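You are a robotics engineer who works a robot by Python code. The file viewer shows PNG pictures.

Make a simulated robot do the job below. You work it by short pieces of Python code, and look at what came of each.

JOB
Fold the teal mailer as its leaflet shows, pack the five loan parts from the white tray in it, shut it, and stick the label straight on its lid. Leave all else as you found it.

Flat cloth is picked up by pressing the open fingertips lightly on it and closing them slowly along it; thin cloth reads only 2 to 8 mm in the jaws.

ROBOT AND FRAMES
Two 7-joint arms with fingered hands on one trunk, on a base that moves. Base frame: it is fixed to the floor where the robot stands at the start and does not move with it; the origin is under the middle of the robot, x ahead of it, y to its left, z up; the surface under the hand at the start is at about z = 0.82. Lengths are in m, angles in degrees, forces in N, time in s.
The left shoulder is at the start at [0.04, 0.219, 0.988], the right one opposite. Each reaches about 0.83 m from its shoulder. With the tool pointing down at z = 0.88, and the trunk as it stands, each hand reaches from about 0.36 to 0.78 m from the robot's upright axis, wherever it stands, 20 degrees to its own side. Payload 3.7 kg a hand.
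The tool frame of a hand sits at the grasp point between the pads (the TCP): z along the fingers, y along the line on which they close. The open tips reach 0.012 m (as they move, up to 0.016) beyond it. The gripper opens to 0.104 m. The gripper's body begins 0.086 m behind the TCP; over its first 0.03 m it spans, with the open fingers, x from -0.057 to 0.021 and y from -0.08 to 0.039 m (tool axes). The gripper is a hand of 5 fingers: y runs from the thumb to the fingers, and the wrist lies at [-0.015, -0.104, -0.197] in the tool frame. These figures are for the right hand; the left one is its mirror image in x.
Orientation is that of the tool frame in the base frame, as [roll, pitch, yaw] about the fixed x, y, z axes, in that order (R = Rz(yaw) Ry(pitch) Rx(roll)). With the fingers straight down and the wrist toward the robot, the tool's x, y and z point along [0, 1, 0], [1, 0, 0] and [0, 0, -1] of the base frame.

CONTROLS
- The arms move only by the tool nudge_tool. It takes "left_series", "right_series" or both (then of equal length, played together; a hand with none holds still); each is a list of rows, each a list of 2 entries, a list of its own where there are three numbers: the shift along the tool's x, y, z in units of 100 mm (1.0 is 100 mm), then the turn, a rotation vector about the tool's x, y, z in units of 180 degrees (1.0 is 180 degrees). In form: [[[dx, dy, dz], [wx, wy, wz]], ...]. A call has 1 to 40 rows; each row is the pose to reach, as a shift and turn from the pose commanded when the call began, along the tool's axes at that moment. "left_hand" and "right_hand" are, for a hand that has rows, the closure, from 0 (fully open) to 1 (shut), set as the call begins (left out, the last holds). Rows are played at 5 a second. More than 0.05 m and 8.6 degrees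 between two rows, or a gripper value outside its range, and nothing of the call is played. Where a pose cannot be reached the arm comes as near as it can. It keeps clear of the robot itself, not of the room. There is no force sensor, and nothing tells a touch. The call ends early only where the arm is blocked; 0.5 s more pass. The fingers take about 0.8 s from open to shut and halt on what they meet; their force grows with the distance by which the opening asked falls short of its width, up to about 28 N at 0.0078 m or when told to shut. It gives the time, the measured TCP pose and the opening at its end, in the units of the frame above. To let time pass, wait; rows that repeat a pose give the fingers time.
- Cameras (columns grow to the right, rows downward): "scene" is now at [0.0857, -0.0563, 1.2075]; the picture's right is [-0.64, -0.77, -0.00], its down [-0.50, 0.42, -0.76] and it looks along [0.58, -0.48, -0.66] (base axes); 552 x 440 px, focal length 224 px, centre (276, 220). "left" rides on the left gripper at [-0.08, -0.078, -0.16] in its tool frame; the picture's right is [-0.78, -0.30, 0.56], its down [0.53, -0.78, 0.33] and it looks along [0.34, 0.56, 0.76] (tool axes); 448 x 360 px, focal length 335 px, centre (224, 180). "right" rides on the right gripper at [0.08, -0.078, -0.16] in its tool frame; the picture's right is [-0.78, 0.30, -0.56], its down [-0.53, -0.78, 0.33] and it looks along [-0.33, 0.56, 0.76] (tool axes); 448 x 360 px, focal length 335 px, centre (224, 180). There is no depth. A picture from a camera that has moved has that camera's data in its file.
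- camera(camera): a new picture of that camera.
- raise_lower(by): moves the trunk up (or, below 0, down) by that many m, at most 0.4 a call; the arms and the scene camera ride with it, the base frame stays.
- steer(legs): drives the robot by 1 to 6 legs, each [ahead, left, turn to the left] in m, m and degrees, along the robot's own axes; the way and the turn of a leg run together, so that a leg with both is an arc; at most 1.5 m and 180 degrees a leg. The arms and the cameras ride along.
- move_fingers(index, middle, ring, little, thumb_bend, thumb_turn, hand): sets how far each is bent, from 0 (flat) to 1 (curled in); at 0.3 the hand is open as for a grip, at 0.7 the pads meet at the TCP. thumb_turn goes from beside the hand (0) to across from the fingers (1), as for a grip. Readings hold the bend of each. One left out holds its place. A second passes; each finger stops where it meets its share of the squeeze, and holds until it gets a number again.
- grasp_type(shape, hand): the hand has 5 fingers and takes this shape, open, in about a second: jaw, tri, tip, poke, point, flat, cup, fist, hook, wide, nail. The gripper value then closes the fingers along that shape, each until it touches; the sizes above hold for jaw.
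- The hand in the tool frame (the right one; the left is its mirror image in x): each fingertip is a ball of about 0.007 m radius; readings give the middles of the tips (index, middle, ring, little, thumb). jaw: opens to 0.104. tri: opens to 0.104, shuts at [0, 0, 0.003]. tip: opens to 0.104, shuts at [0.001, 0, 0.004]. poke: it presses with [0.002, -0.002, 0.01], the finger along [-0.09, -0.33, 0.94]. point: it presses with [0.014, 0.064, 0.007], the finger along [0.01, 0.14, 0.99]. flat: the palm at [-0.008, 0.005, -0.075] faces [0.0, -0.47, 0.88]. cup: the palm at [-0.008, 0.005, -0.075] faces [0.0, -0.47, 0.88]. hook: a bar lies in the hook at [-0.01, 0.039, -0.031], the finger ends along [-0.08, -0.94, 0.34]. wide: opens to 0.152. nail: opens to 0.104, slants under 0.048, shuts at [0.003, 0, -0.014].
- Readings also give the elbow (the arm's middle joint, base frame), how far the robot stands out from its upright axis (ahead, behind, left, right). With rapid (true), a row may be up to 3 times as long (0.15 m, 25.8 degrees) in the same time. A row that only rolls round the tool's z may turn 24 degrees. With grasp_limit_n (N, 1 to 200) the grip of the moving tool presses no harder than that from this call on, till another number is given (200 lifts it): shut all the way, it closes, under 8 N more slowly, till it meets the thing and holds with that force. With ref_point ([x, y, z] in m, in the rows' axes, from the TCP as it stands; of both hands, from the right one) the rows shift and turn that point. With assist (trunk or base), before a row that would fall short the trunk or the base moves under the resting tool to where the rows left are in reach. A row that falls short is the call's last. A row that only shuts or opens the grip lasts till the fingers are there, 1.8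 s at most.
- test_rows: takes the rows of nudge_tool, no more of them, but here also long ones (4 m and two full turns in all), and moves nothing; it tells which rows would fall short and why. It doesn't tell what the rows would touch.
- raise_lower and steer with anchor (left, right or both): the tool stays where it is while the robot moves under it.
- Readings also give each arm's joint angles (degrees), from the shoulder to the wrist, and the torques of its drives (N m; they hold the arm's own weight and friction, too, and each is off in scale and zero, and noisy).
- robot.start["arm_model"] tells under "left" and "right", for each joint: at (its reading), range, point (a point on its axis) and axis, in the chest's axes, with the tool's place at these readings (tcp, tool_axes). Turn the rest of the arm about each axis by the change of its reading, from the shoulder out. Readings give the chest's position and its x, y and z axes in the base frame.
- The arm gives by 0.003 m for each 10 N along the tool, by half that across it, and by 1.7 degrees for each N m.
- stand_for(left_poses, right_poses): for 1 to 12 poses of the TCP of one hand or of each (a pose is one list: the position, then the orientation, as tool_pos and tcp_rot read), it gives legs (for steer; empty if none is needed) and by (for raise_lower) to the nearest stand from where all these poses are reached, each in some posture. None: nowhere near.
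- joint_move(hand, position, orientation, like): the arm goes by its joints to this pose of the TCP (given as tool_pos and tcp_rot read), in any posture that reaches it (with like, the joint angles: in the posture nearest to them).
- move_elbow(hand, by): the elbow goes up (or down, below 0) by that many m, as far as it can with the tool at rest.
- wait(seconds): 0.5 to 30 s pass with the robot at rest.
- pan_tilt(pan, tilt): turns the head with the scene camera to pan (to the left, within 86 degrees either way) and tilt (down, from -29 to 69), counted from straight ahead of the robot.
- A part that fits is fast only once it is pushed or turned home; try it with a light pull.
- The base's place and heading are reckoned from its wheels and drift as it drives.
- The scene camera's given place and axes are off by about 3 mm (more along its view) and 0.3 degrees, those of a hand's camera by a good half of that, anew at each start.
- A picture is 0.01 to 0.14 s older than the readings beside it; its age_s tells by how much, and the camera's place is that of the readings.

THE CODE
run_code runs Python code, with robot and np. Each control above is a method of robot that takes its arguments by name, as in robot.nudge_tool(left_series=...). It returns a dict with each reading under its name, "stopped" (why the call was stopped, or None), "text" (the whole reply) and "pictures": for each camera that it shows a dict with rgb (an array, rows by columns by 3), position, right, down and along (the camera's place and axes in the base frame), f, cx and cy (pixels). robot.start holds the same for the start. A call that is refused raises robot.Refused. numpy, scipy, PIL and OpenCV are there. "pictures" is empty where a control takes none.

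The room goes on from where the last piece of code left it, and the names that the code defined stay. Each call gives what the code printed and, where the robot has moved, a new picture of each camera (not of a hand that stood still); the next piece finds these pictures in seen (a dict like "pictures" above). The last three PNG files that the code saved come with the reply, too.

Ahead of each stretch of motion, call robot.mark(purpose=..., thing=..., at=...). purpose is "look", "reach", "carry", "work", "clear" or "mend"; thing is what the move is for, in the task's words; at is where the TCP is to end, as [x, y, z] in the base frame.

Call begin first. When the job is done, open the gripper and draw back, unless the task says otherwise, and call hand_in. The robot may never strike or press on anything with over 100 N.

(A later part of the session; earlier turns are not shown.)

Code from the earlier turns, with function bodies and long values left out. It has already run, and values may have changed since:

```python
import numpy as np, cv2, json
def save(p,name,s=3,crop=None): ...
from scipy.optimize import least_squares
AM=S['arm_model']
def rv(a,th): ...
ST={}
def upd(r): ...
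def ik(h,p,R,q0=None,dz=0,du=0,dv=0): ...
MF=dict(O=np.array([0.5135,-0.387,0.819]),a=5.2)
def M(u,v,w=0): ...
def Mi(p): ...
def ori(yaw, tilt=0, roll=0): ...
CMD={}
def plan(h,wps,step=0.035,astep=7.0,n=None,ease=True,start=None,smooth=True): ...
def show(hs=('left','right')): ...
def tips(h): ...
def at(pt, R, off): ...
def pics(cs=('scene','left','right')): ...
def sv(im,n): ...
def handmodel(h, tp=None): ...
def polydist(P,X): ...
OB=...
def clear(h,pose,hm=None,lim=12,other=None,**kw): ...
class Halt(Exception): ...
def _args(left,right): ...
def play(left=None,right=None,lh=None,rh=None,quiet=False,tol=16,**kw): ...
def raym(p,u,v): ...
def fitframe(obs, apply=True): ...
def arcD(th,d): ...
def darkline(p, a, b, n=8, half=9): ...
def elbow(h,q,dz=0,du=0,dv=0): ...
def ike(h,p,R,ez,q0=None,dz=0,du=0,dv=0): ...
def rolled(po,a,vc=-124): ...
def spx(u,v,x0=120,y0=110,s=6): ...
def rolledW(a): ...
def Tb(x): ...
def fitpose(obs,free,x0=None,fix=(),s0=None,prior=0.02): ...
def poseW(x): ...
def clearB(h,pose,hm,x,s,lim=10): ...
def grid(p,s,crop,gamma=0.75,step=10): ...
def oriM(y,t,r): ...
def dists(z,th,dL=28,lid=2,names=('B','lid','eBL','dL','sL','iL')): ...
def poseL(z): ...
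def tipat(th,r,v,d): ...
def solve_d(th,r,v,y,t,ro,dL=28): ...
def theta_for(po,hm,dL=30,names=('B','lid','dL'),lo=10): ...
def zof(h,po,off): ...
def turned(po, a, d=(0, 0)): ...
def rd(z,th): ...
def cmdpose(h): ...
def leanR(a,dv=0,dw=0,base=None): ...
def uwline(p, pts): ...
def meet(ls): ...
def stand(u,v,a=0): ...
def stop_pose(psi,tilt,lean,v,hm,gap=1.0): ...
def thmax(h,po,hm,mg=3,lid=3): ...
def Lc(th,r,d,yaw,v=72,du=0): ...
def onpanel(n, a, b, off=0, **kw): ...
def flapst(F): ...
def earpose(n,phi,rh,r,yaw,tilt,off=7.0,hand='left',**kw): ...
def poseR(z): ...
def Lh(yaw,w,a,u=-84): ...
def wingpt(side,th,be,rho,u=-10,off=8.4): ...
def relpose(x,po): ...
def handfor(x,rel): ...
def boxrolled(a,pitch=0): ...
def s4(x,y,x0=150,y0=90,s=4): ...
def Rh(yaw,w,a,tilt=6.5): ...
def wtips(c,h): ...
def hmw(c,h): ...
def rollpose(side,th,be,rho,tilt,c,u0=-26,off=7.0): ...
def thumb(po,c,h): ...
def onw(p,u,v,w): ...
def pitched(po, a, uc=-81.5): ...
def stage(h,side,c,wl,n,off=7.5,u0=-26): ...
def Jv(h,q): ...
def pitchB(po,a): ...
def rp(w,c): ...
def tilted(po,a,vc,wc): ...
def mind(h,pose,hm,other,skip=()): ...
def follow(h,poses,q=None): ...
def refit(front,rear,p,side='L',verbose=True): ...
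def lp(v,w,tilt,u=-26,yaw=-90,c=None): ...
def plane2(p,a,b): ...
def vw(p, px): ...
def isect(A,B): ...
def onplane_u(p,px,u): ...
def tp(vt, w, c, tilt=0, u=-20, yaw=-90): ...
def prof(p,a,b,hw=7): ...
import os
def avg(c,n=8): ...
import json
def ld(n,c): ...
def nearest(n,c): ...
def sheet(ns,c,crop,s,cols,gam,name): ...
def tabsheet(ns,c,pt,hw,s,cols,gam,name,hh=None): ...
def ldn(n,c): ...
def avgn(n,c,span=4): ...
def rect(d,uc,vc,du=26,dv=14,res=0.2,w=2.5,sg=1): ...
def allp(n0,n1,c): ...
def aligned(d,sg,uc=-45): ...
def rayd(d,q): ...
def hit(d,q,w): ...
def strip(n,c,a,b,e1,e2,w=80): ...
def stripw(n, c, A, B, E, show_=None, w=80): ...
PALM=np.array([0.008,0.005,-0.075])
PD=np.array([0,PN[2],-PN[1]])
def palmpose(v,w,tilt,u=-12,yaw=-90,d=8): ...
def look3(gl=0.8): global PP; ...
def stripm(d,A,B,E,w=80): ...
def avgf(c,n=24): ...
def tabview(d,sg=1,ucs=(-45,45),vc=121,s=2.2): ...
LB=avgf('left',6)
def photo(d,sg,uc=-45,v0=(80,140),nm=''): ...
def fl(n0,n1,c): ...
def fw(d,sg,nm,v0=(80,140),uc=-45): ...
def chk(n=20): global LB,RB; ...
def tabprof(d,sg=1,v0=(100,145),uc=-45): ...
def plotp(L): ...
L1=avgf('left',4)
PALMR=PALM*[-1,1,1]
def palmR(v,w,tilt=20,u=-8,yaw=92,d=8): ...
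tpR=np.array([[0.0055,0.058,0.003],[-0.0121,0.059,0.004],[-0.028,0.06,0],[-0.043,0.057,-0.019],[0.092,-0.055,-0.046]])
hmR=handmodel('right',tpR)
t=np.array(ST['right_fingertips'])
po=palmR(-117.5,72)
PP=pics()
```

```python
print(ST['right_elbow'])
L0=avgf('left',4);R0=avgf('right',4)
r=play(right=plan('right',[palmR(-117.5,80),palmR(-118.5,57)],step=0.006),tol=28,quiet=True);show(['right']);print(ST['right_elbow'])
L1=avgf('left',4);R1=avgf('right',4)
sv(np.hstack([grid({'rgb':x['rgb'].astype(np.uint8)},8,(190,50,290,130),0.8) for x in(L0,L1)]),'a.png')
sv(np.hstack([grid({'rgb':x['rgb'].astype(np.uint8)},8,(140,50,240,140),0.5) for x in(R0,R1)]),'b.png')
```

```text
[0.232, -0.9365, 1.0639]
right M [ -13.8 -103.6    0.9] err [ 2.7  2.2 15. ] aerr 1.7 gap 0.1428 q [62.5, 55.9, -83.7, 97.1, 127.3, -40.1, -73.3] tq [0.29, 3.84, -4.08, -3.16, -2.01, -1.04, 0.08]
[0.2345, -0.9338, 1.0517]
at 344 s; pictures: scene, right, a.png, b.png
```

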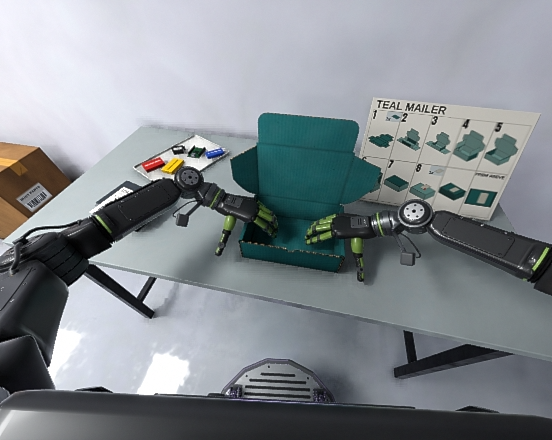

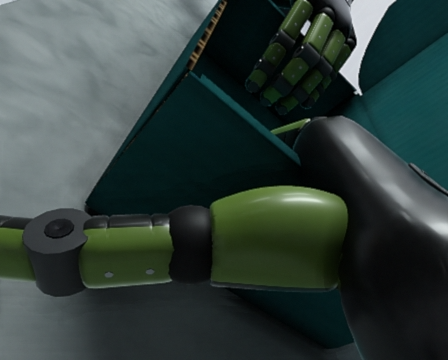

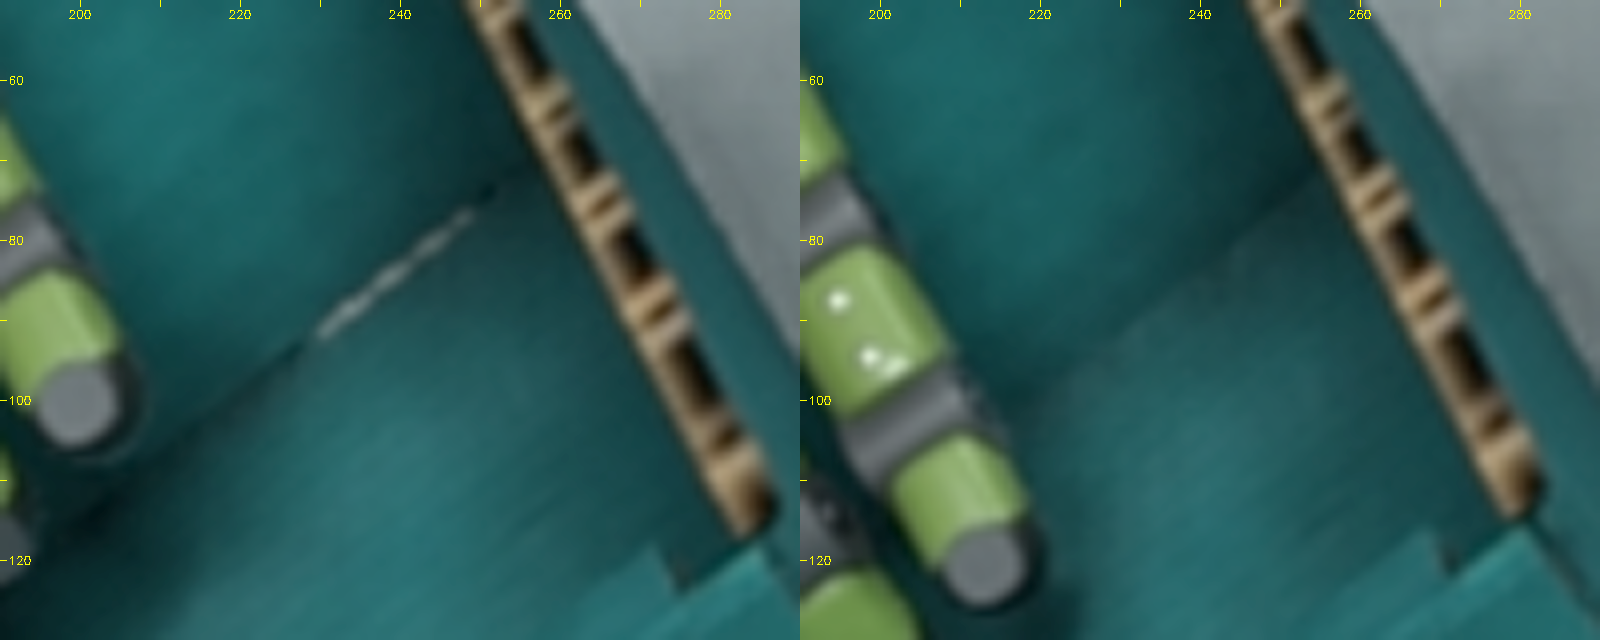

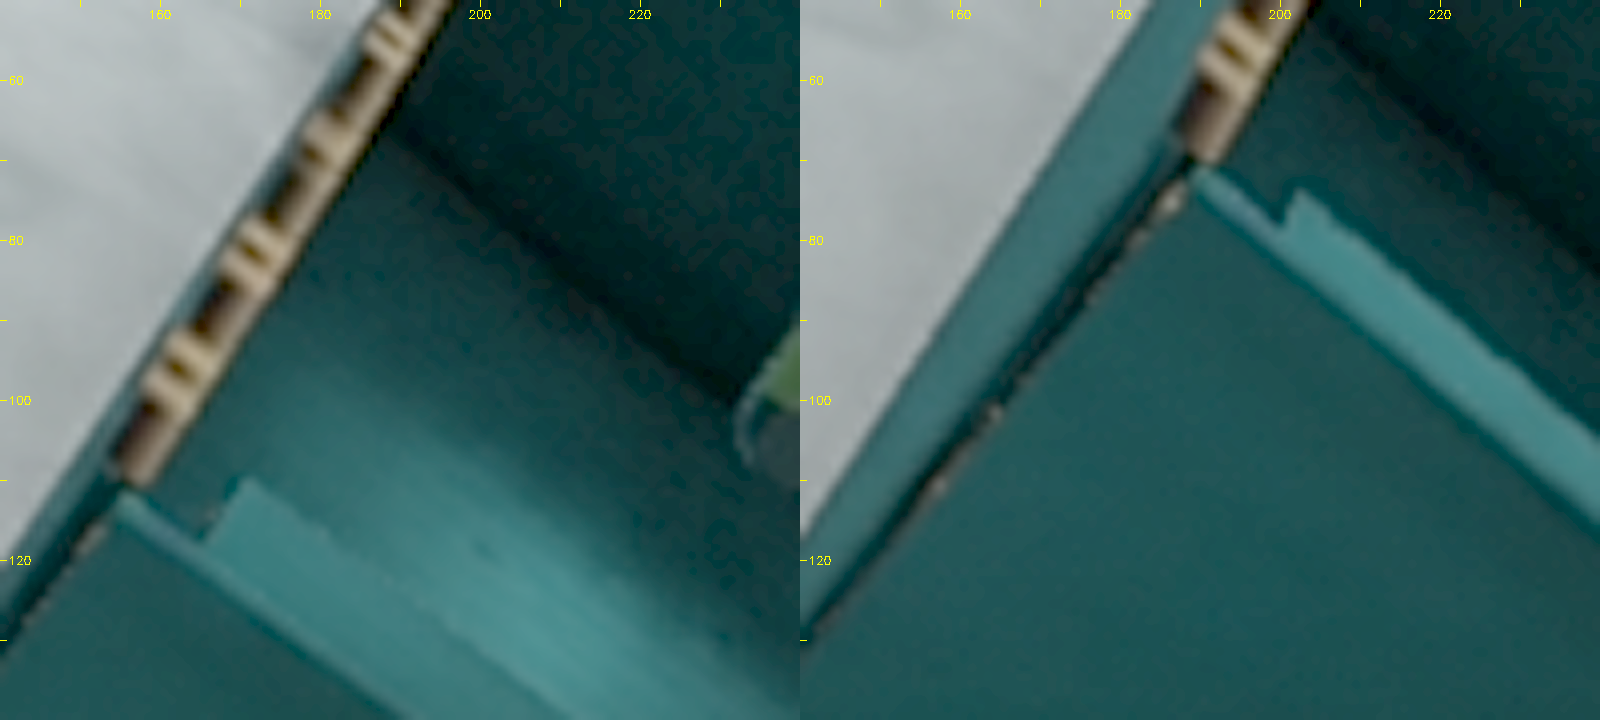

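```python
SA=avgf('scene',6);sv(grid({'rgb':SA['rgb'].astype(np.uint8)},11,(130,125,240,190),0.9),'a.png')
TC=np.array([0.752,-0.005,0.83]);cand=[]
for f in sorted(os.listdir('pics')):
    if f.endswith('.json'):
        n=int(f[:f.index('_')]);c=f[f.index('_')+1:-5]
        if n>737: continue
        d=json.load(open('pics/'+f));P=TC-np.array(d['position']);z=P@d['along']
        if z<=0: continue
        x=d['cx']+d['f']*(P@d['right'])/z;y=d['cy']+d['f']*(P@d['down'])/z
        if 20<x<2*d['cx']-20 and 20<y<2*d['cy']-20: cand.append((round(z/d['f']*1000,2),n,c,np.round(d['position'],2).tolist(),int(x),int(y)))
seen_=set();out=[]
for c_ in sorted(cand):
    k=(c_[2],tuple(np.round(np.array(c_[3])*20)))
    if k not in seen_: seen_.add(k);out.append(c_)
for o in out[:25]: print(o)
print(OB)
```

```text
(np.float64(1.52), 0, 'left', [0.39, -0.13, 1.19], 222, 117)
(np.float64(1.57), 310, 'left', [0.27, -0.29, 1.1], 29, 263)
(np.float64(1.91), 4, 'left', [0.42, -0.51, 1.19], 76, 222)
(np.float64(1.93), 476, 'right', [0.26, -0.56, 1.02], 370, 23)
(np.float64(2.01), 557, 'right', [0.34, -0.68, 1.02], 421, 71)
(np.float64(2.05), 526, 'right', [0.35, -0.67, 1.01], 383, 68)
(np.float64(2.12), 57, 'right', [0.37, -0.64, 1.09], 301, 46)
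(np.float64(2.12), 438, 'right', [0.24, -0.58, 1.02], 323, 47)
(np.float64(2.12), 516, 'right', [0.36, -0.66, 1.07], 373, 84)
(np.float64(2.35), 246, 'right', [0.31, -0.83, 0.99], 387, 29)
(np.float64(2.36), 409, 'right', [0.36, -0.77, 1.05], 363, 88)
(np.float64(2.39), 415, 'right', [0.36, -0.88, 1.03], 402, 31)
(np.float64(2.49), 551, 'right', [0.34, -0.74, 1.02], 306, 164)
(np.float64(2.73), 0, 'scene', [0.09, -0.06, 1.21], 105, 209)
(np.float64(3.04), 4, 'scene', [0.12, -0.43, 1.21], 112, 184)
(np.float64(3.48), 7, 'scene', [0.12, -0.43, 1.36], 133, 221)
(np.float64(3.49), 225, 'scene', [0.13, -0.42, 1.35], 148, 183)
(np.float64(3.49), 236, 'scene', [0.14, -0.43, 1.35], 148, 184)
(np.float64(3.7), 70, 'scene', [0.12, -0.41, 1.34], 189, 167)
(np.float64(3.88), 589, 'scene', [0.07, -0.48, 1.34], 181, 158)
(np.float64(3.89), 277, 'scene', [0.07, -0.47, 1.35], 181, 158)
{'disp': (array([0.462, 0.022, 0.855]), -18, array([0.058, 0.056, 0.037])), 'tray': (array([ 0.752, -0.005,  0.826]), -24, array([0.157, 0.107, 0.008])), 'parts': (array([ 0.77 , -0.01 ,  0.835]), -24, array([0.115, 0.095, 0.018])), 'label': (array([0.39067076, 0.04517627, 0.89      ]), -18, array([0.025, 0.034, 0.003]))}
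at 344 s; pictures: a.png
```

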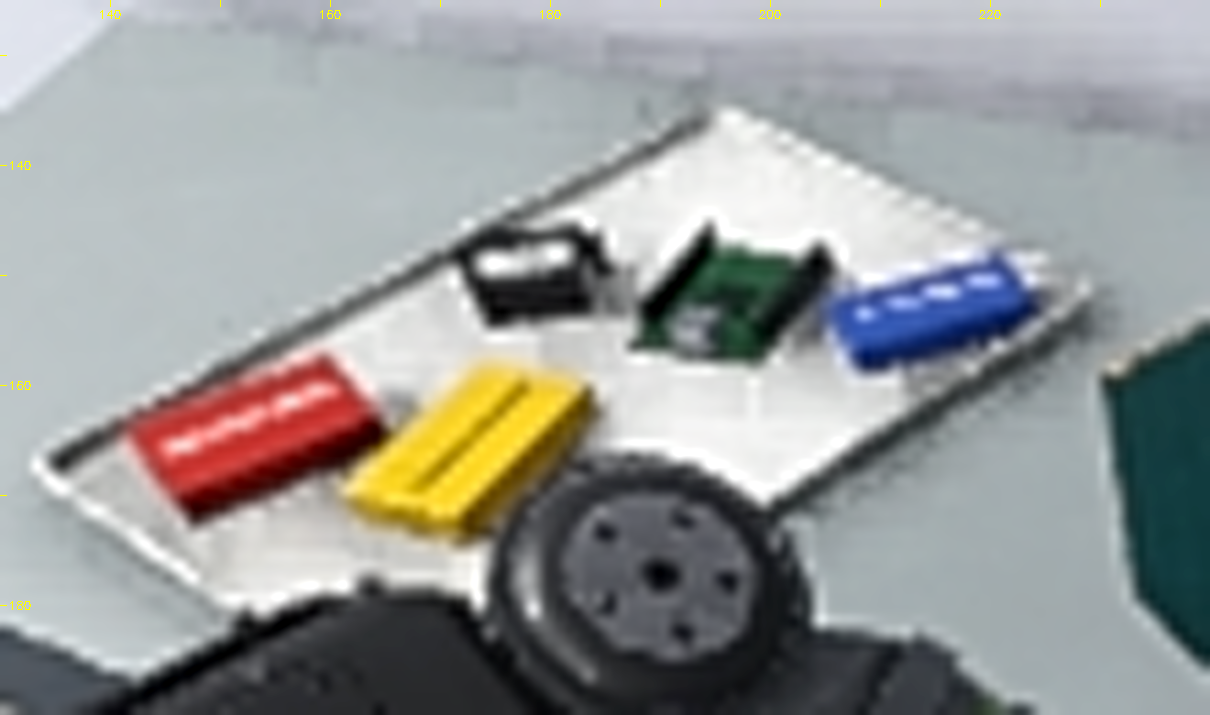

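```python
d0=ldn(0,'left');d4=ldn(4,'left');s0=ldn(0,'scene');s4=ldn(4,'scene')
sv(grid(d0,6,(110,20,330,220),0.9),'a.png');sv(grid(d4,6,(0,130,180,320),0.9),'b.png');save(d0,'c.png',2.5)
for d in(d0,d4): print(d['position'],d['along'])
```

```text
[ 0.3934 -0.127   1.1861] [ 0.555   0.3356 -0.7612]
[ 0.4199 -0.513   1.1872] [ 0.5232  0.3838 -0.761 ]
at 344 s; pictures: a.png, b.png, c.png
```

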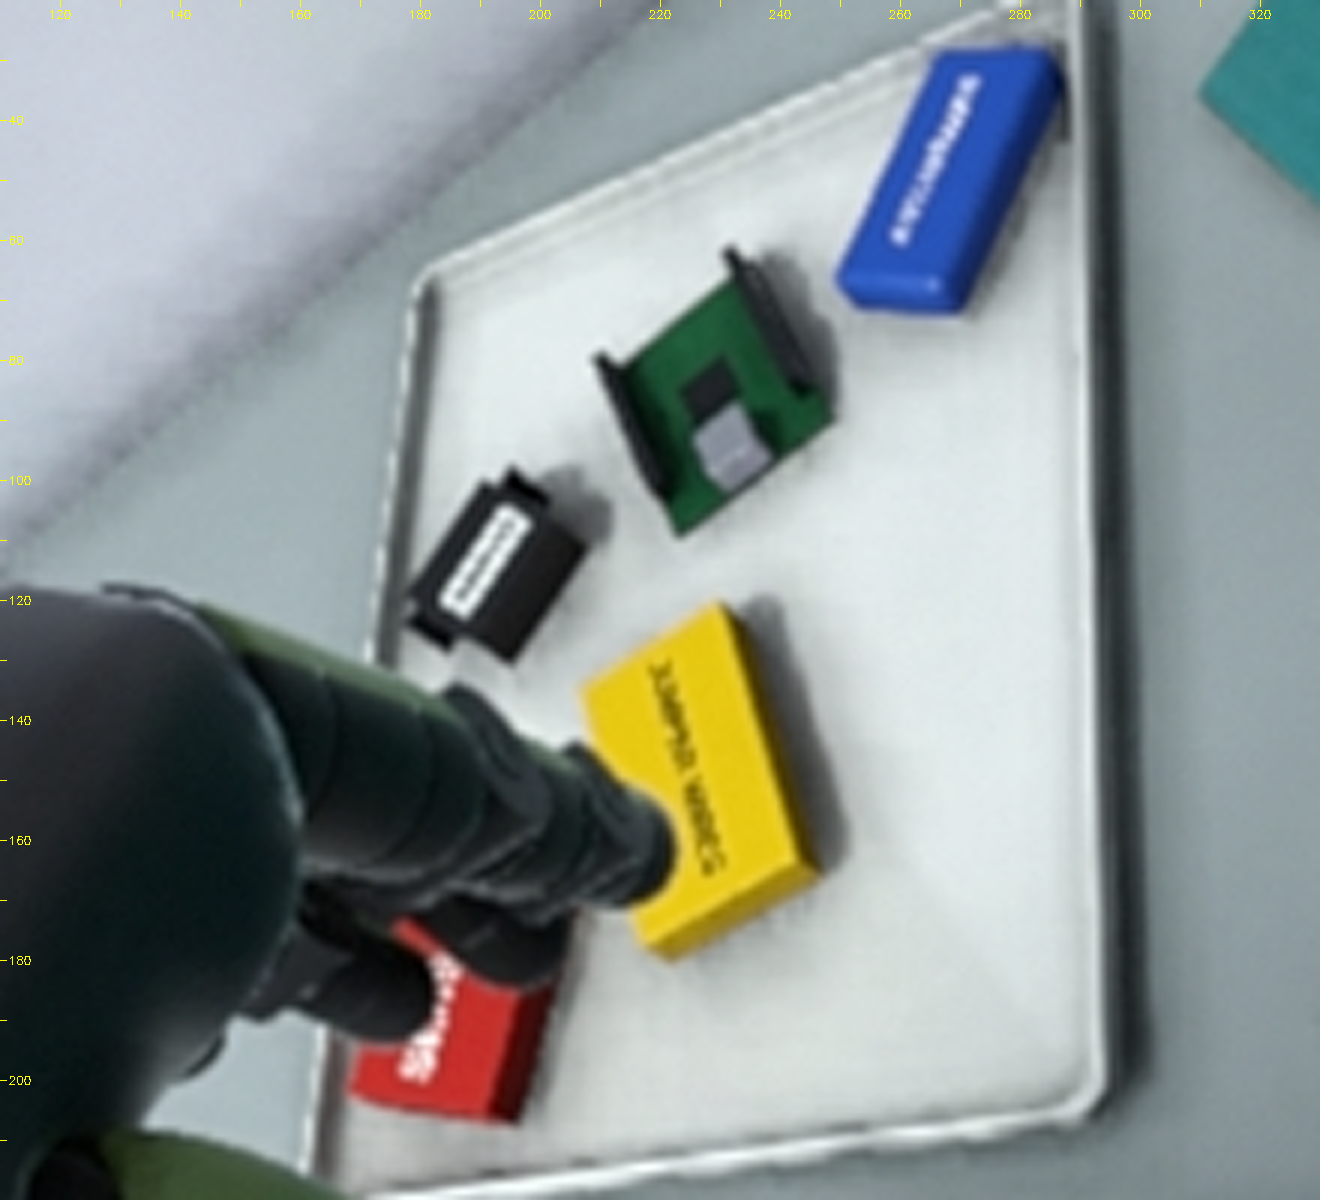

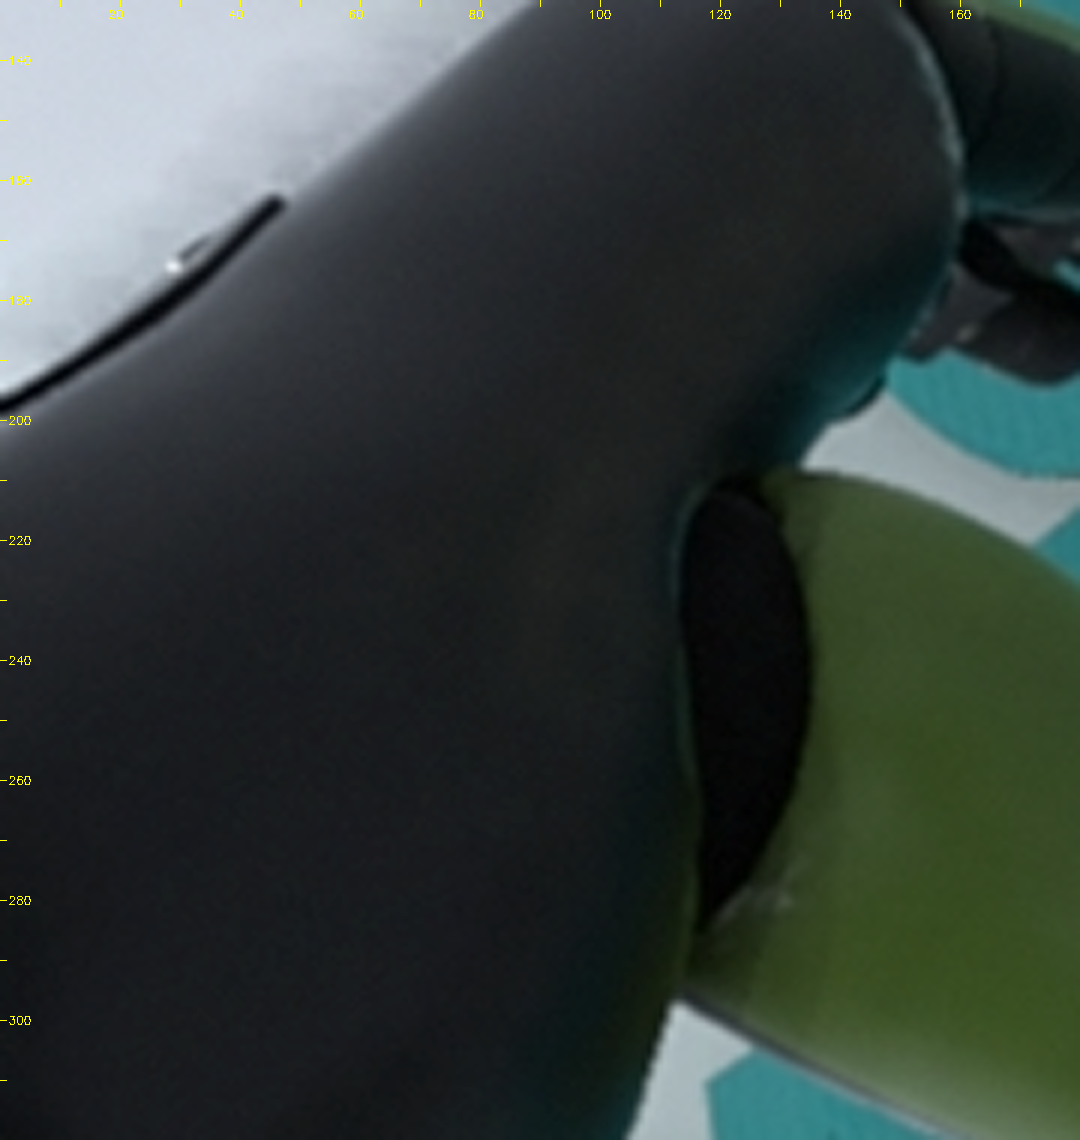

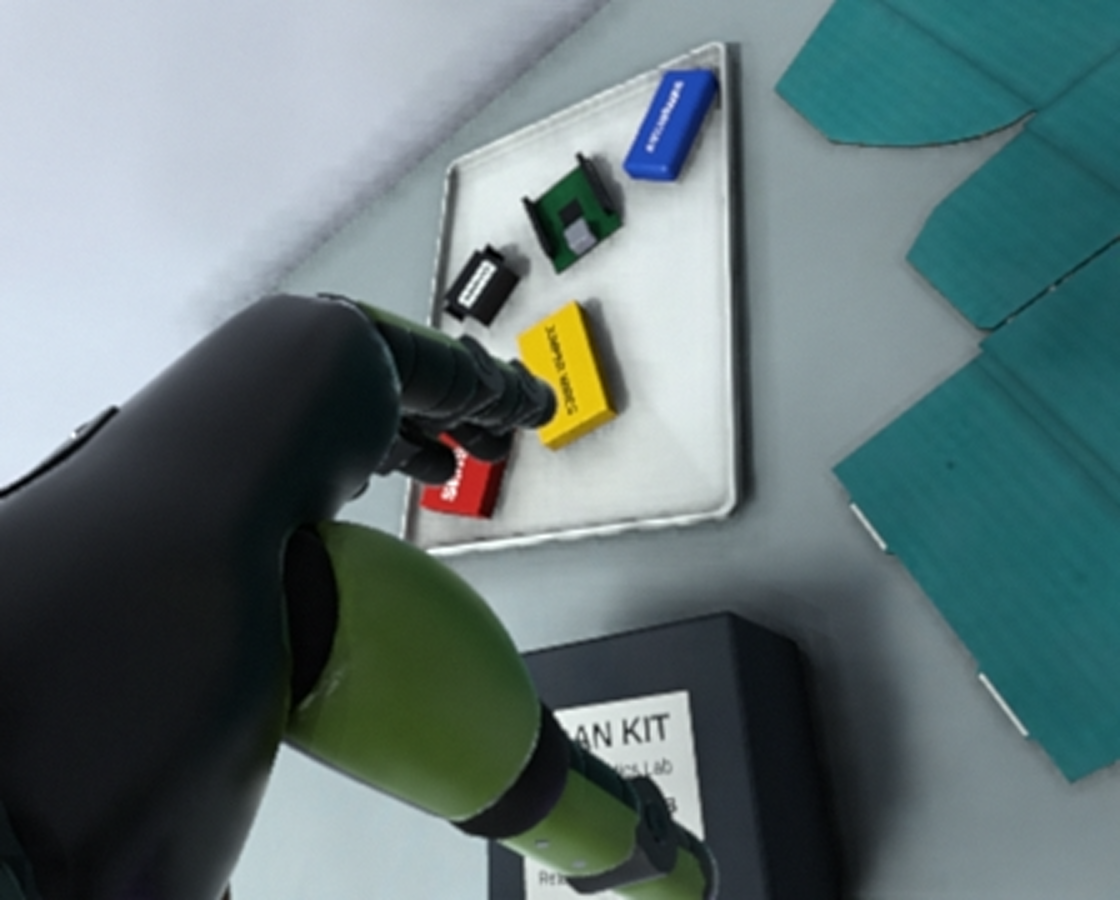

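```python
def hz(d,q,z):
    r=rayd(d,q);return d['position']+r*(z-d['position'][2])/r[2]
def pj(d,P):
    D=np.asarray(P)-d['position'];z=D@d['along'];return np.stack([d['cx']+d['f']*(D@d['right'])/z,d['cy']+d['f']*(D@d['down'])/z],-1)
def hgt(d,bot,top,z0=0.823):
    B=hz(d,bot,z0);hs=np.arange(0,0.06,0.0005);e=[np.linalg.norm(pj(d,B+[0,0,h])-top) for h in hs];return B.round(4),hs[np.argmin(e)],round(min(e),1)
print('yellow',hgt(d0,(221.5,180.5),(217,177)),hgt(d0,(247,166),(242.5,161.5)))
print('red',hgt(d0,(196,207),(191,206.5)))
print('blue',hgt(d0,(270,72.5),(266.5,67.5)))
print('servo',hgt(d0,(195,130.5),(184,124)),hgt(d0,(208.5,110.5),(199,104)))
for nm,z,qs in[('yellow',0.840,[(206.5,135),(230,120.5),(242.5,161.5),(217,177)]),('red',0.843,[(168,201.5),(191,206.5),(196,184),(176,173)]),('blue',0.838,[(249.5,66),(266.5,67.5),(283,28),(266,28.5)]),('servo',0.853,[(178,118.5),(184,124),(199,104),(191,100)]),('pcb',0.828,[(223,109),(249.5,90),(234,66),(213,82)]),('tray',0.832,[(181,64),(293,204),(289,-4)])]:
    P=np.array([hz(d0,q,z) for q in qs]);print(nm,P[:,:2].round(4).tolist(),'c',P.mean(0).round(4),[(round(np.linalg.norm(P[i]-P[i-1])*1000,1),round(np.degrees(np.arctan2(*(P[i]-P[i-1])[1::-1])),0)) for i in range(len(P))])
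sv(grid(s0,11,(55,165,165,255),0.9),'a.png')
d3=ldn(310,'left');sv(grid(d3,6,(0,170,150,360),0.9),'b.png')
```

```text
yellow (array([0.6599, 0.037 , 0.823 ]), np.float64(0.012), np.float64(0.8)) (array([ 0.6554, -0.0068,  0.823 ]), np.float64(0.0135), np.float64(1.1))
red (array([0.6468, 0.0902, 0.823 ]), np.float64(0.01), np.float64(1.5))
blue (array([ 0.772 , -0.0985,  0.823 ]), np.float64(0.012), np.float64(0.4))
servo (array([0.7736, 0.0498, 0.823 ]), np.float64(0.026000000000000002), np.float64(1.0)) (array([0.7907, 0.0147, 0.823 ]), np.float64(0.0235), np.float64(1.0))
yellow [[0.733, 0.026], [0.7273, -0.0169], [0.6535, -0.0092], [0.6568, 0.0338]] c [0.6926 0.0084 0.84  ] [(np.float64(76.6), np.float64(-6.0)), (np.float64(43.3), np.float64(-97.0)), (np.float64(74.3), np.float64(174.0)), (np.float64(43.2), np.float64(86.0))]
red [[0.6696, 0.1216], [0.6384, 0.0858], [0.6658, 0.0672], [0.7057, 0.0944]] c [0.6699 0.0923 0.843 ] [(np.float64(45.1), np.float64(143.0)), (np.float64(47.6), np.float64(-131.0)), (np.float64(33.2), np.float64(-34.0)), (np.float64(48.3), np.float64(34.0))]
blue [[0.7944, -0.0795], [0.7689, -0.0992], [0.8127, -0.1485], [0.8369, -0.1289]] c [ 0.8032 -0.114   0.838 ] [(np.float64(65.1), np.float64(131.0)), (np.float64(32.3), np.float64(-142.0)), (np.float64(65.9), np.float64(-48.0)), (np.float64(31.1), np.float64(39.0))]
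servo [[0.7875, 0.0563], [0.7686, 0.0493], [0.7826, 0.0134], [0.8019, 0.0237]] c [0.7851 0.0357 0.853 ] [(np.float64(35.7), np.float64(114.0)), (np.float64(20.2), np.float64(-160.0)), (np.float64(38.5), np.float64(-69.0)), (np.float64(21.9), np.float64(28.0))]
pcb [[0.7675, -0.0105], [0.7645, -0.0605], [0.8293, -0.057], [0.8321, -0.0138]] c [ 0.7983 -0.0354  0.828 ] [(np.float64(64.7), np.float64(177.0)), (np.float64(50.1), np.float64(-93.0)), (np.float64(65.0), np.float64(3.0)), (np.float64(43.2), np.float64(86.0))]
tray [[0.9238, 0.0265], [0.5659, -0.0425], [0.8686, -0.183]] c [ 0.7861 -0.0663  0.832 ] [(np.float64(216.6), np.float64(75.0)), (np.float64(364.5), np.float64(-169.0)), (np.float64(333.7), np.float64(-25.0))]
at 344 s; pictures: a.png, b.png
```

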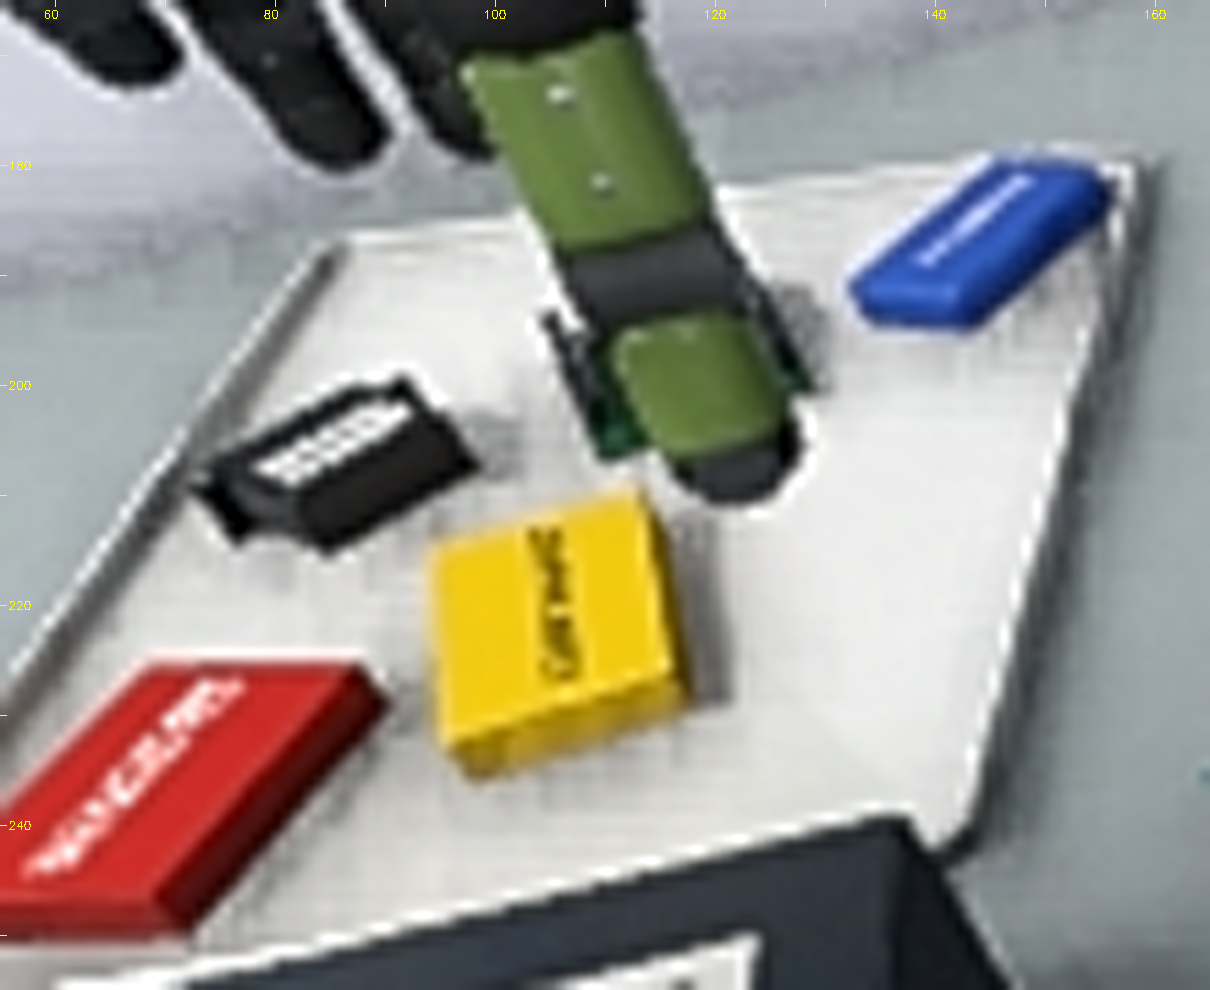

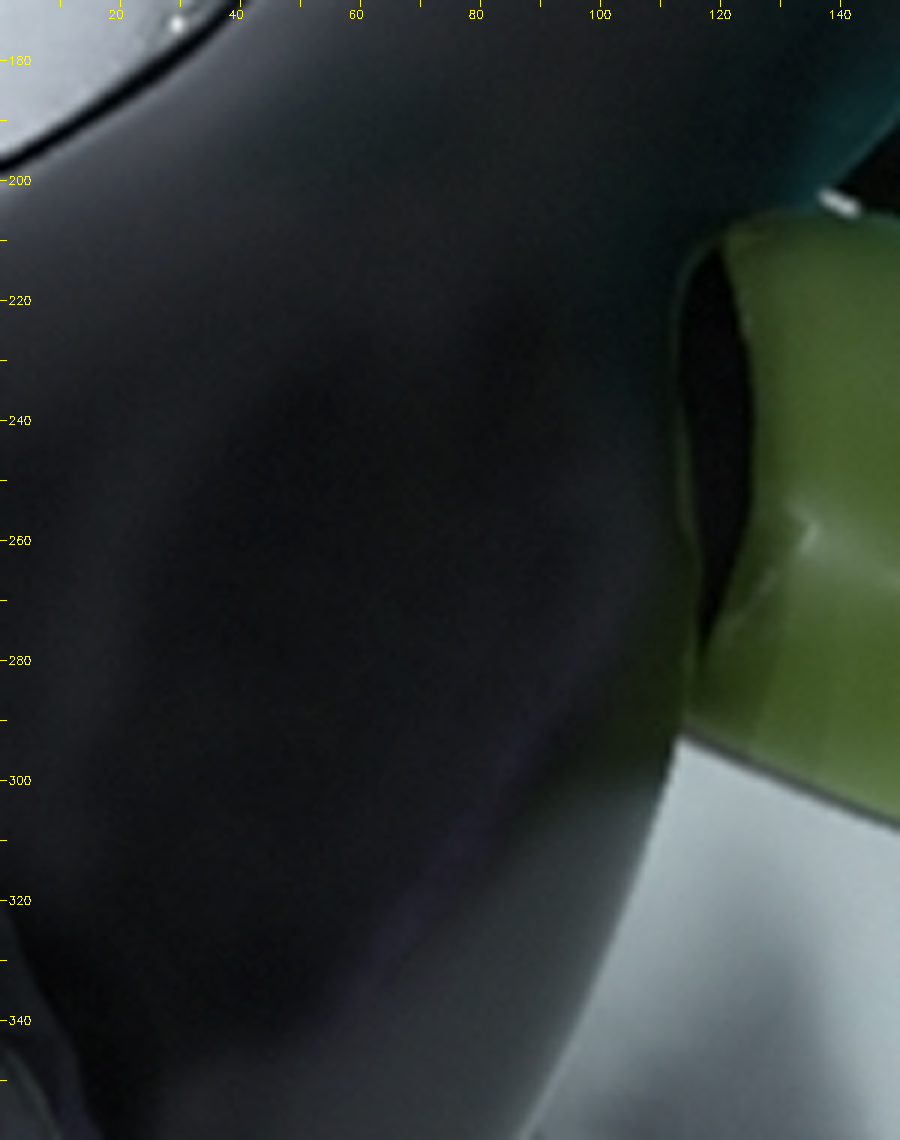

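```python
ZT=0.823
def corner(P,sx,sy,top):
    x,y,a,L,Wd,H=P;return np.array([x,y,ZT])+rv([0,0,1],a)@np.array([sx*L/2,sy*Wd/2,H*top])/1000
def fitc(P0,obs):
    def f(P): return np.r_[np.concatenate([(pj(d,corner(P,*k))-q)*wt for d,k,q,wt in obs]),(np.array(P)-P0)*[1,1,.01,.02,.02,.02]]
    s=least_squares(f,P0,x_scale=[.001,.001,1,1,1,1]);print(s.x.round(4).tolist(),'rms %.2f'%np.sqrt(np.mean(s.fun[:-6]**2)));return s.x
PT={}
PT['yellow']=fitc([.696,.009,-6,76,44,14],[(d0,(1,1,1),(206.5,135),1),(d0,(1,-1,1),(230,120.5),1),(d0,(-1,-1,1),(242.5,161.5),1),(d0,(-1,1,1),(217,177),1),(d0,(-1,1,0),(221.5,180.5),1),(d0,(-1,-1,0),(247,166),1),
  (s0,(1,1,1),(94,214.5),1),(s0,(1,-1,1),(112.8,209.5),1),(s0,(-1,1,1),(95.5,232),1),(s0,(-1,1,0),(98.5,236.5),1),(s0,(-1,-1,0),(118.3,229.5),1)])
PT['red']=fitc([.69,.08,-37,75,48,14],[(d0,(-1,1,1),(168,201.5),1),(d0,(-1,-1,1),(190.5,204),.7),(d0,(-1,-1,0),(196,207),1),(s0,(1,1,1),(68.5,225),1),(s0,(1,-1,1),(87.5,225),1),(s0,(1,-1,0),(90.7,229),1),(s0,(-1,-1,1),(69,246.7),1),(s0,(-1,-1,0),(72,250.5),1)])
PT['blue']=fitc([.803,-.114,-49,66,32,14],[(d0,(-1,1,1),(248.3,66.5),1),(d0,(-1,-1,1),(266.5,67.5),1),(d0,(-1,-1,0),(270.5,73),1),(d0,(-1,1,0),(252.5,72),1),(d0,(1,1,1),(265.8,27.5),1),(d0,(1,-1,1),(284,27.3),1),(d0,(1,-1,0),(288,33.5),.7)])
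PT['servo']=fitc([.786,.035,-67,40,20,25],[(d0,(-1,1,1),(178,118.5),1),(d0,(-1,-1,0),(195,130.5),1),(d0,(1,-1,0),(208.5,110.5),1),(d0,(1,1,1),(191,100),1),(d0,(-1,-1,1),(185,124),.5),(s0,(-1,-1,0),(85,215.5),1),(s0,(1,-1,0),(99,207.5),1)])
PT['pcb']=fitc([.798,-.035,0,66,48,13],[(d0,(-1,1,0),(223.2,109.5),1),(d0,(-1,-1,0),(249.7,90.3),1),(d0,(1,1,1),(208.3,79.5),1),(d0,(1,-1,1),(232.5,60.7),1),(d0,(1,-1,0),(237.5,66.5),.4),(s0,(-1,1,0),(110,207),1),(s0,(1,1,1),(104.3,193.8),1)])
def drawp(d,s,crop,PT,T=None,g=0.9):
    im=grid({'rgb':d['rgb'].astype(np.uint8)},s,crop,g)
    for P in PT.values():
        C={k:corner(P,*k) for k in[(a,b,c) for a in(-1,1) for b in(-1,1) for c in(0,1)]}
        for k in C:
            for j in C:
                if k<j and sum(x!=y for x,y in zip(k,j))==1:
                    a,b=[(pj(d,C[m] if T is None else T(C[m]))-crop[:2])*s for m in(k,j)];cv2.line(im,tuple(np.round(a).astype(int).tolist()),tuple(np.round(b).astype(int).tolist()),(255,0,255),1,cv2.LINE_AA)
    return im
sv(drawp(d0,6,(150,10,310,220),PT),'a.png');sv(drawp(s0,10,(45,165,165,260),PT),'b.png');sv(drawp(SA,11,(130,125,240,190),PT),'c.png')
```

```text
[0.694, 0.008, -6.5016, 75.6012, 42.6069, 14.6964] rms 1.15
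[0.6887, 0.0828, -39.4514, 73.0656, 49.5477, 12.3045] rms 1.00
[0.8052, -0.114, -50.156, 67.5072, 33.7177, 13.8708] rms 0.19
[0.7908, 0.0361, -61.8653, 38.1044, 23.8712, 24.9597] rms 0.98
[0.7999, -0.0363, -1.707, 60.4355, 47.8354, 14.7168] rms 0.92
at 344 s; pictures: a.png, b.png, c.png
```

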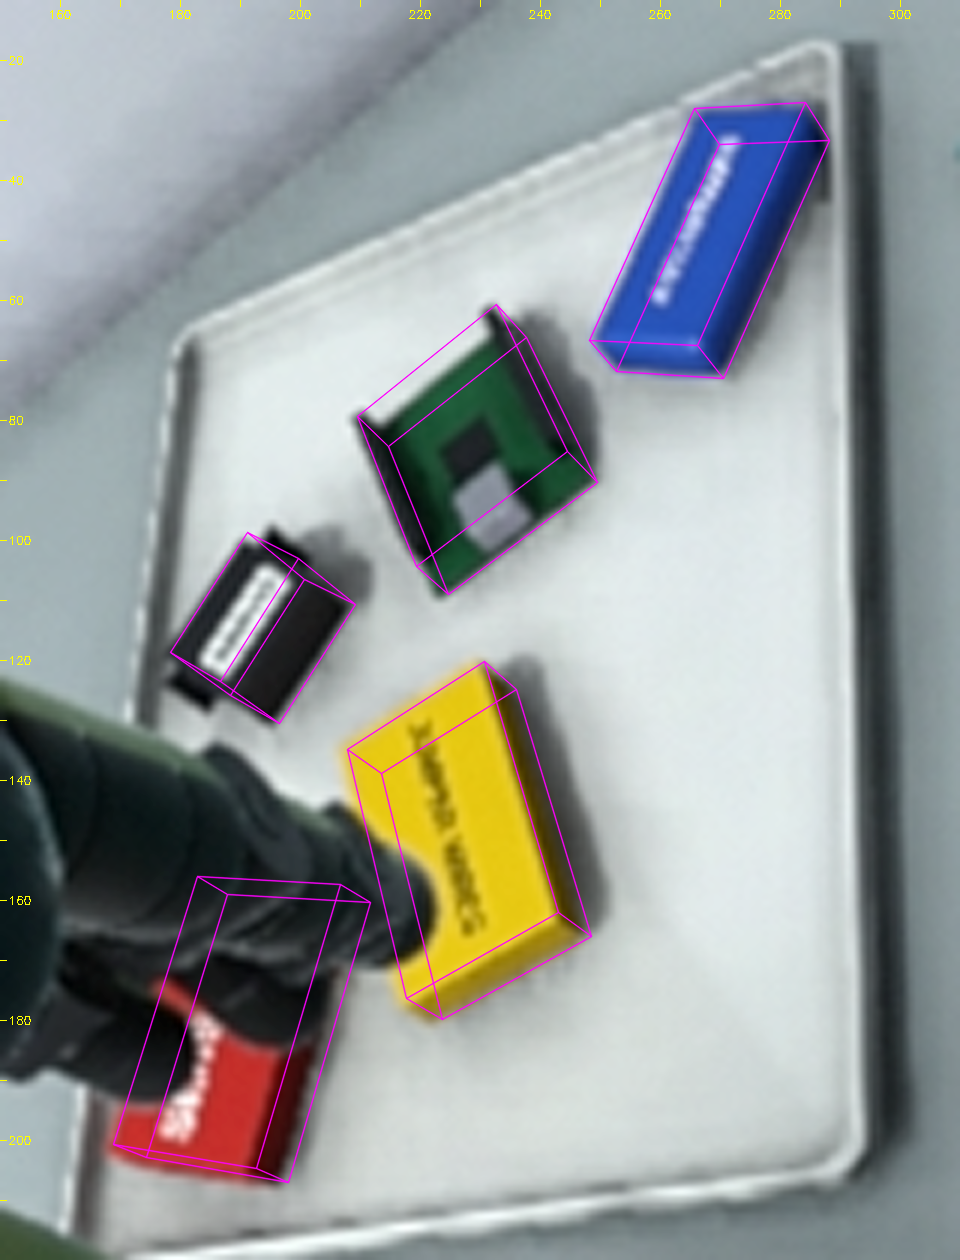

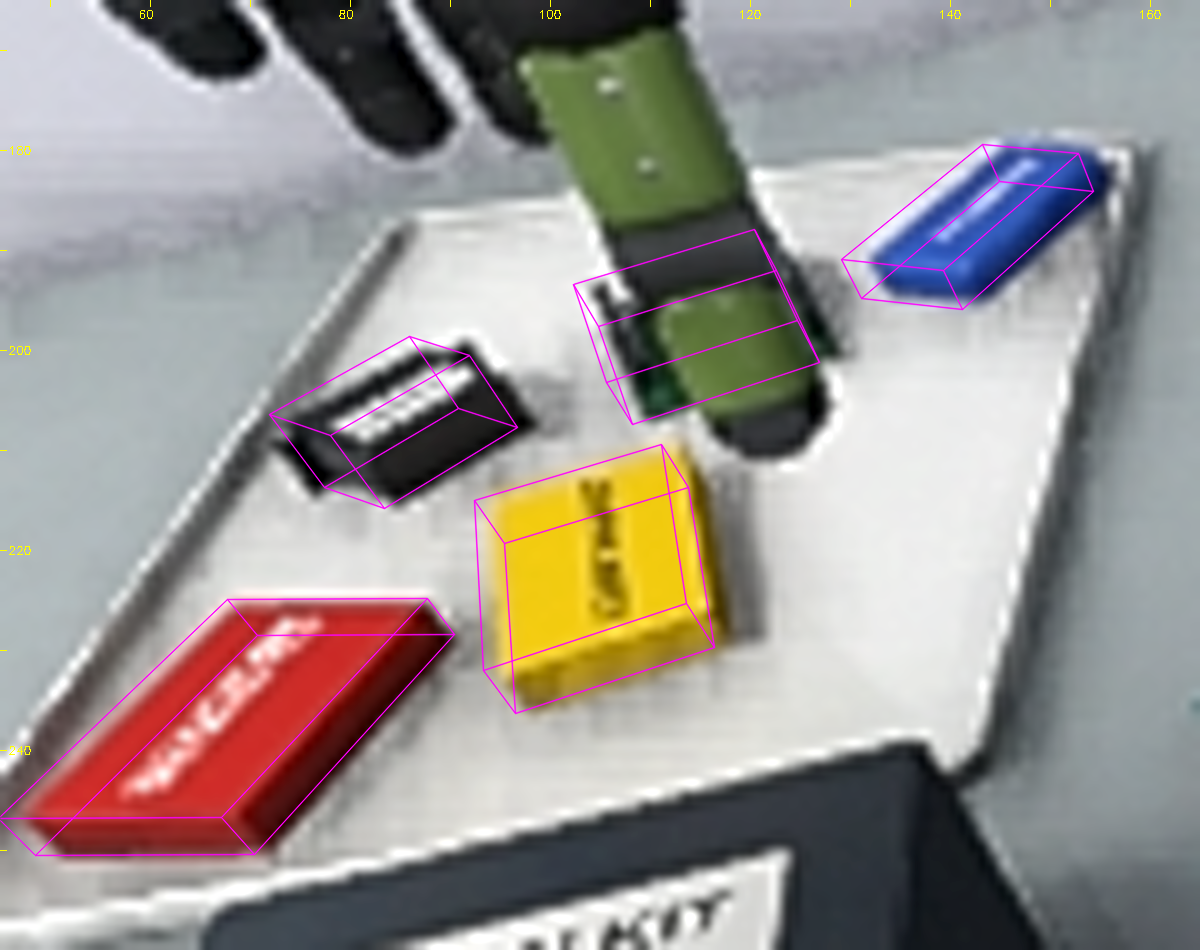

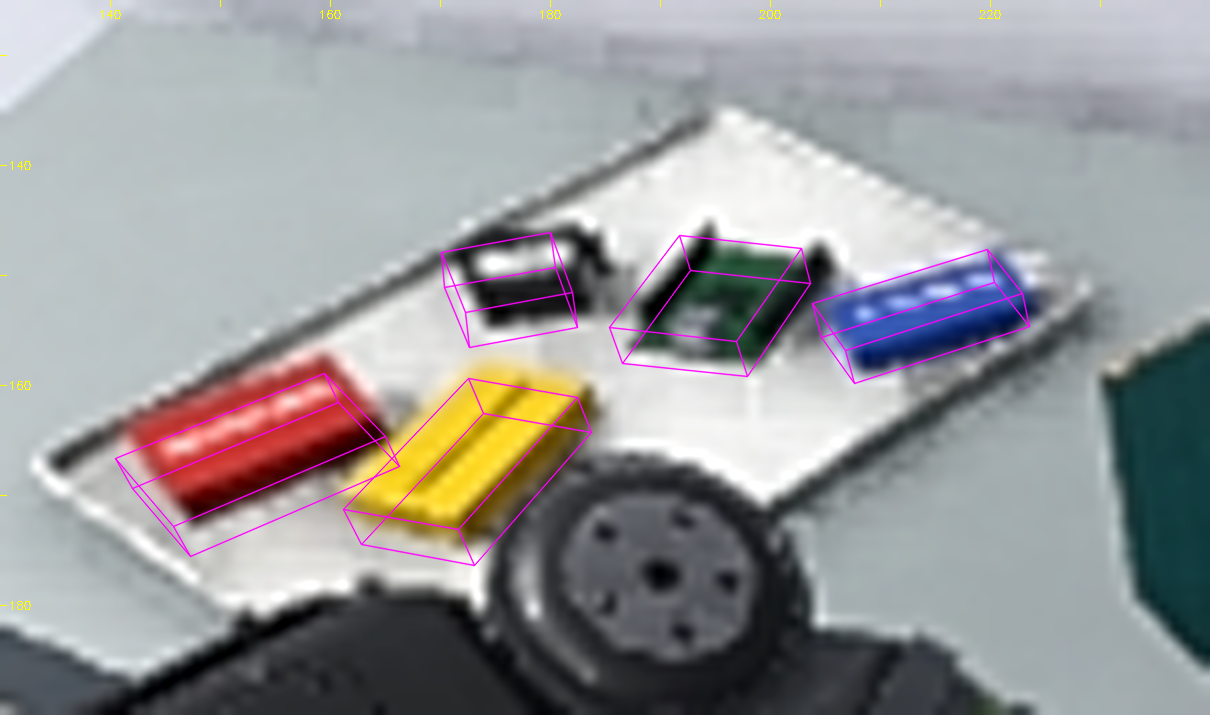

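```python
s0c=dict(s0);s0c['cx']=s0['cx']+2.2;s0c['cy']=s0['cy']-0.3
PT['yellow']=fitc([.696,.009,-6,76,44,14],[(d0,(1,1,1),(206.5,135),1),(d0,(1,-1,1),(230,120.5),1),(d0,(-1,-1,1),(242.5,161.5),1),(d0,(-1,1,1),(217,177),1),(d0,(-1,1,0),(221.5,180.5),1),(d0,(-1,-1,0),(247,166),1),
  (s0c,(1,1,1),(94,214.5),1),(s0c,(1,-1,1),(112.8,209.5),1),(s0c,(-1,1,1),(95.5,232),1),(s0c,(-1,1,0),(98.5,236.5),1),(s0c,(-1,-1,0),(118.3,229.5),1)])
PT['red']=fitc([.69,.08,-37,75,48,14],[(d0,(-1,1,1),(168,201.5),1),(d0,(-1,-1,1),(190.5,204),.7),(d0,(-1,-1,0),(196,207),1),(s0c,(1,1,1),(68.5,225),1),(s0c,(1,-1,1),(87.5,225),1),(s0c,(1,-1,0),(90.7,229),1),(s0c,(-1,-1,1),(69,246.7),1),(s0c,(-1,-1,0),(72,250.5),1)])
PT['servo']=fitc([.786,.035,-67,40,20,25],[(d0,(-1,1,1),(178,118.5),1),(d0,(-1,-1,0),(195,130.5),1),(d0,(1,-1,0),(208.5,110.5),1),(d0,(1,1,1),(191,100),1),(d0,(-1,-1,1),(185,124),.5),(s0c,(-1,-1,0),(85,215.5),1),(s0c,(1,-1,0),(99,207.5),1)])
PT['pcb']=fitc([.798,-.035,0,66,48,13],[(d0,(-1,1,0),(223.2,109.5),1),(d0,(-1,-1,0),(249.7,90.3),1),(d0,(1,1,1),(208.3,79.5),1),(d0,(1,-1,1),(232.5,60.7),1),(d0,(1,-1,0),(237.5,66.5),.4),(s0c,(-1,1,0),(110,207),1),(s0c,(1,1,1),(104.3,193.8),1)])
def oriW(yaw,tilt=0,roll=0): return ori(yaw-MF['a'],tilt,roll)
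GY={'servo':90,'blue':90,'pcb':-90,'yellow':0,'red':0}
def gp(k,dz=0,tilt=0): P=PT[k];return (np.array([P[0]+.005,P[1],0.836+dz]),oriW(P[2]+GY[k],tilt))
PL={'servo':(-18,50,0),'blue':(33,62,0),'pcb':(5,-66,-90),'yellow':(3,-13,0),'red':(3,-13,0)}
def pp(k,dw=0): u,v,y=PL[k];return (M(u,v,16+dw),ori(y))
def relto(po,x,y,hd,dz=0):
    x0,y0,h0=ST['robot x, y, heading'];Rr=rv([0,0,1],h0-hd);return (np.array([x0,y0,0])+Rr@(po[0]-[x,y,dz]),Rr@po[1])
rg=np.array(AM['left']['range'])
def score(x,y,hd,dz,poses,verbose=False):
    worst=1e9;out=[]
    for nm,po in poses:
        p,R=relto(po,x,y,hd,dz);q,e1,e2=ik('left',p,R,[60,20,-60,80,80,-60,0]);m=np.minimum(q-rg[:,0],rg[:,1]-q).min()-5*e1-5*e2
        worst=min(worst,m);out.append('%s %.0f'%(nm,m))
        if verbose: print(nm,q.round(0),round(e1,1),round(e2,1),'elbow z %.3f'%(elbow('left',q)[2]+dz))
    return worst,out
poses=[('g'+k,gp(k)) for k in PT]+[('p'+k,pp(k)) for k in('servo','pcb','yellow')]+[('hi',pp('yellow',110))]
for x,y,hd,dz in[(0.06,-0.30,0,0),(0.10,-0.30,0,0),(0.10,-0.30,0,-0.1),(0.10,-0.36,0,-0.05),(0.13,-0.30,10,0),(0.10,-0.25,-10,-0.05),(0.10,-0.25,-20,-0.05),(0.07,-0.2,-20,-0.08),(0.10,-0.30,-15,-0.08)]:
    print(x,y,hd,dz,*score(x,y,hd,dz,poses))
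```

```text
[0.6954, 0.0097, -6.1382, 76.4892, 43.2144, 13.6226] rms 0.42
[0.6888, 0.0855, -38.3296, 71.2823, 47.5908, 12.6854] rms 0.44
[0.7918, 0.0373, -63.3085, 38.038, 23.1656, 24.0665] rms 0.40
[0.8006, -0.0354, -1.8465, 60.8363, 49.5054, 14.3604] rms 0.32
0.06 -0.3 0 0 -409.2599793463129 ['gyellow 57', 'gred 38', 'gblue -90', 'gservo -8', 'gpcb -409', 'pservo 10', 'ppcb 14', 'pyellow 10', 'hi 8']
0.1 -0.3 0 0 -289.5149144194085 ['gyellow 55', 'gred 49', 'gblue 27', 'gservo 45', 'gpcb -290', 'pservo 1', 'ppcb 15', 'pyellow 6', 'hi 6']
0.1 -0.3 0 -0.1 -264.07937890019707 ['gyellow 42', 'gred 39', 'gblue 31', 'gservo 42', 'gpcb -264', 'pservo 1', 'ppcb 15', 'pyellow 3', 'hi 8']
0.1 -0.36 0 -0.05 -314.695157914068 ['gyellow 49', 'gred 41', 'gblue 37', 'gservo 42', 'gpcb -315', 'pservo 1', 'ppcb 26', 'pyellow 1', 'hi 1']
0.13 -0.3 10 0 -314.66478754761476 ['gyellow 55', 'gred 50', 'gblue 12', 'gservo 39', 'gpcb -315', 'pservo 1', 'ppcb 5', 'pyellow -16', 'hi -59']
0.1 -0.25 -10 -0.05 -138.91447322753473 ['gyellow 44', 'gred 45', 'gblue 28', 'gservo 39', 'gpcb -139', 'pservo 1', 'ppcb 17', 'pyellow 4', 'hi 3']
0.1 -0.25 -20 -0.05 -44.521511642178005 ['gyellow 39', 'gred 42', 'gblue 21', 'gservo 35', 'gpcb -45', 'pservo 1', 'ppcb 29', 'pyellow 1', 'hi 1']
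0.07 -0.2 -20 -0.08 -103.23008697828142 ['gyellow 39', 'gred 54', 'gblue 24', 'gservo 33', 'gpcb -103', 'pservo 1', 'ppcb 21', 'pyellow 3', 'hi 4']
0.1 -0.3 -15 -0.08 -116.20850572426188 ['gyellow 45', 'gred 45', 'gblue 23', 'gservo 36', 'gpcb -116', 'pservo 1', 'ppcb 31', 'pyellow 1', 'hi 1']
at 344 s; pictures: none, as the robot has not moved
```

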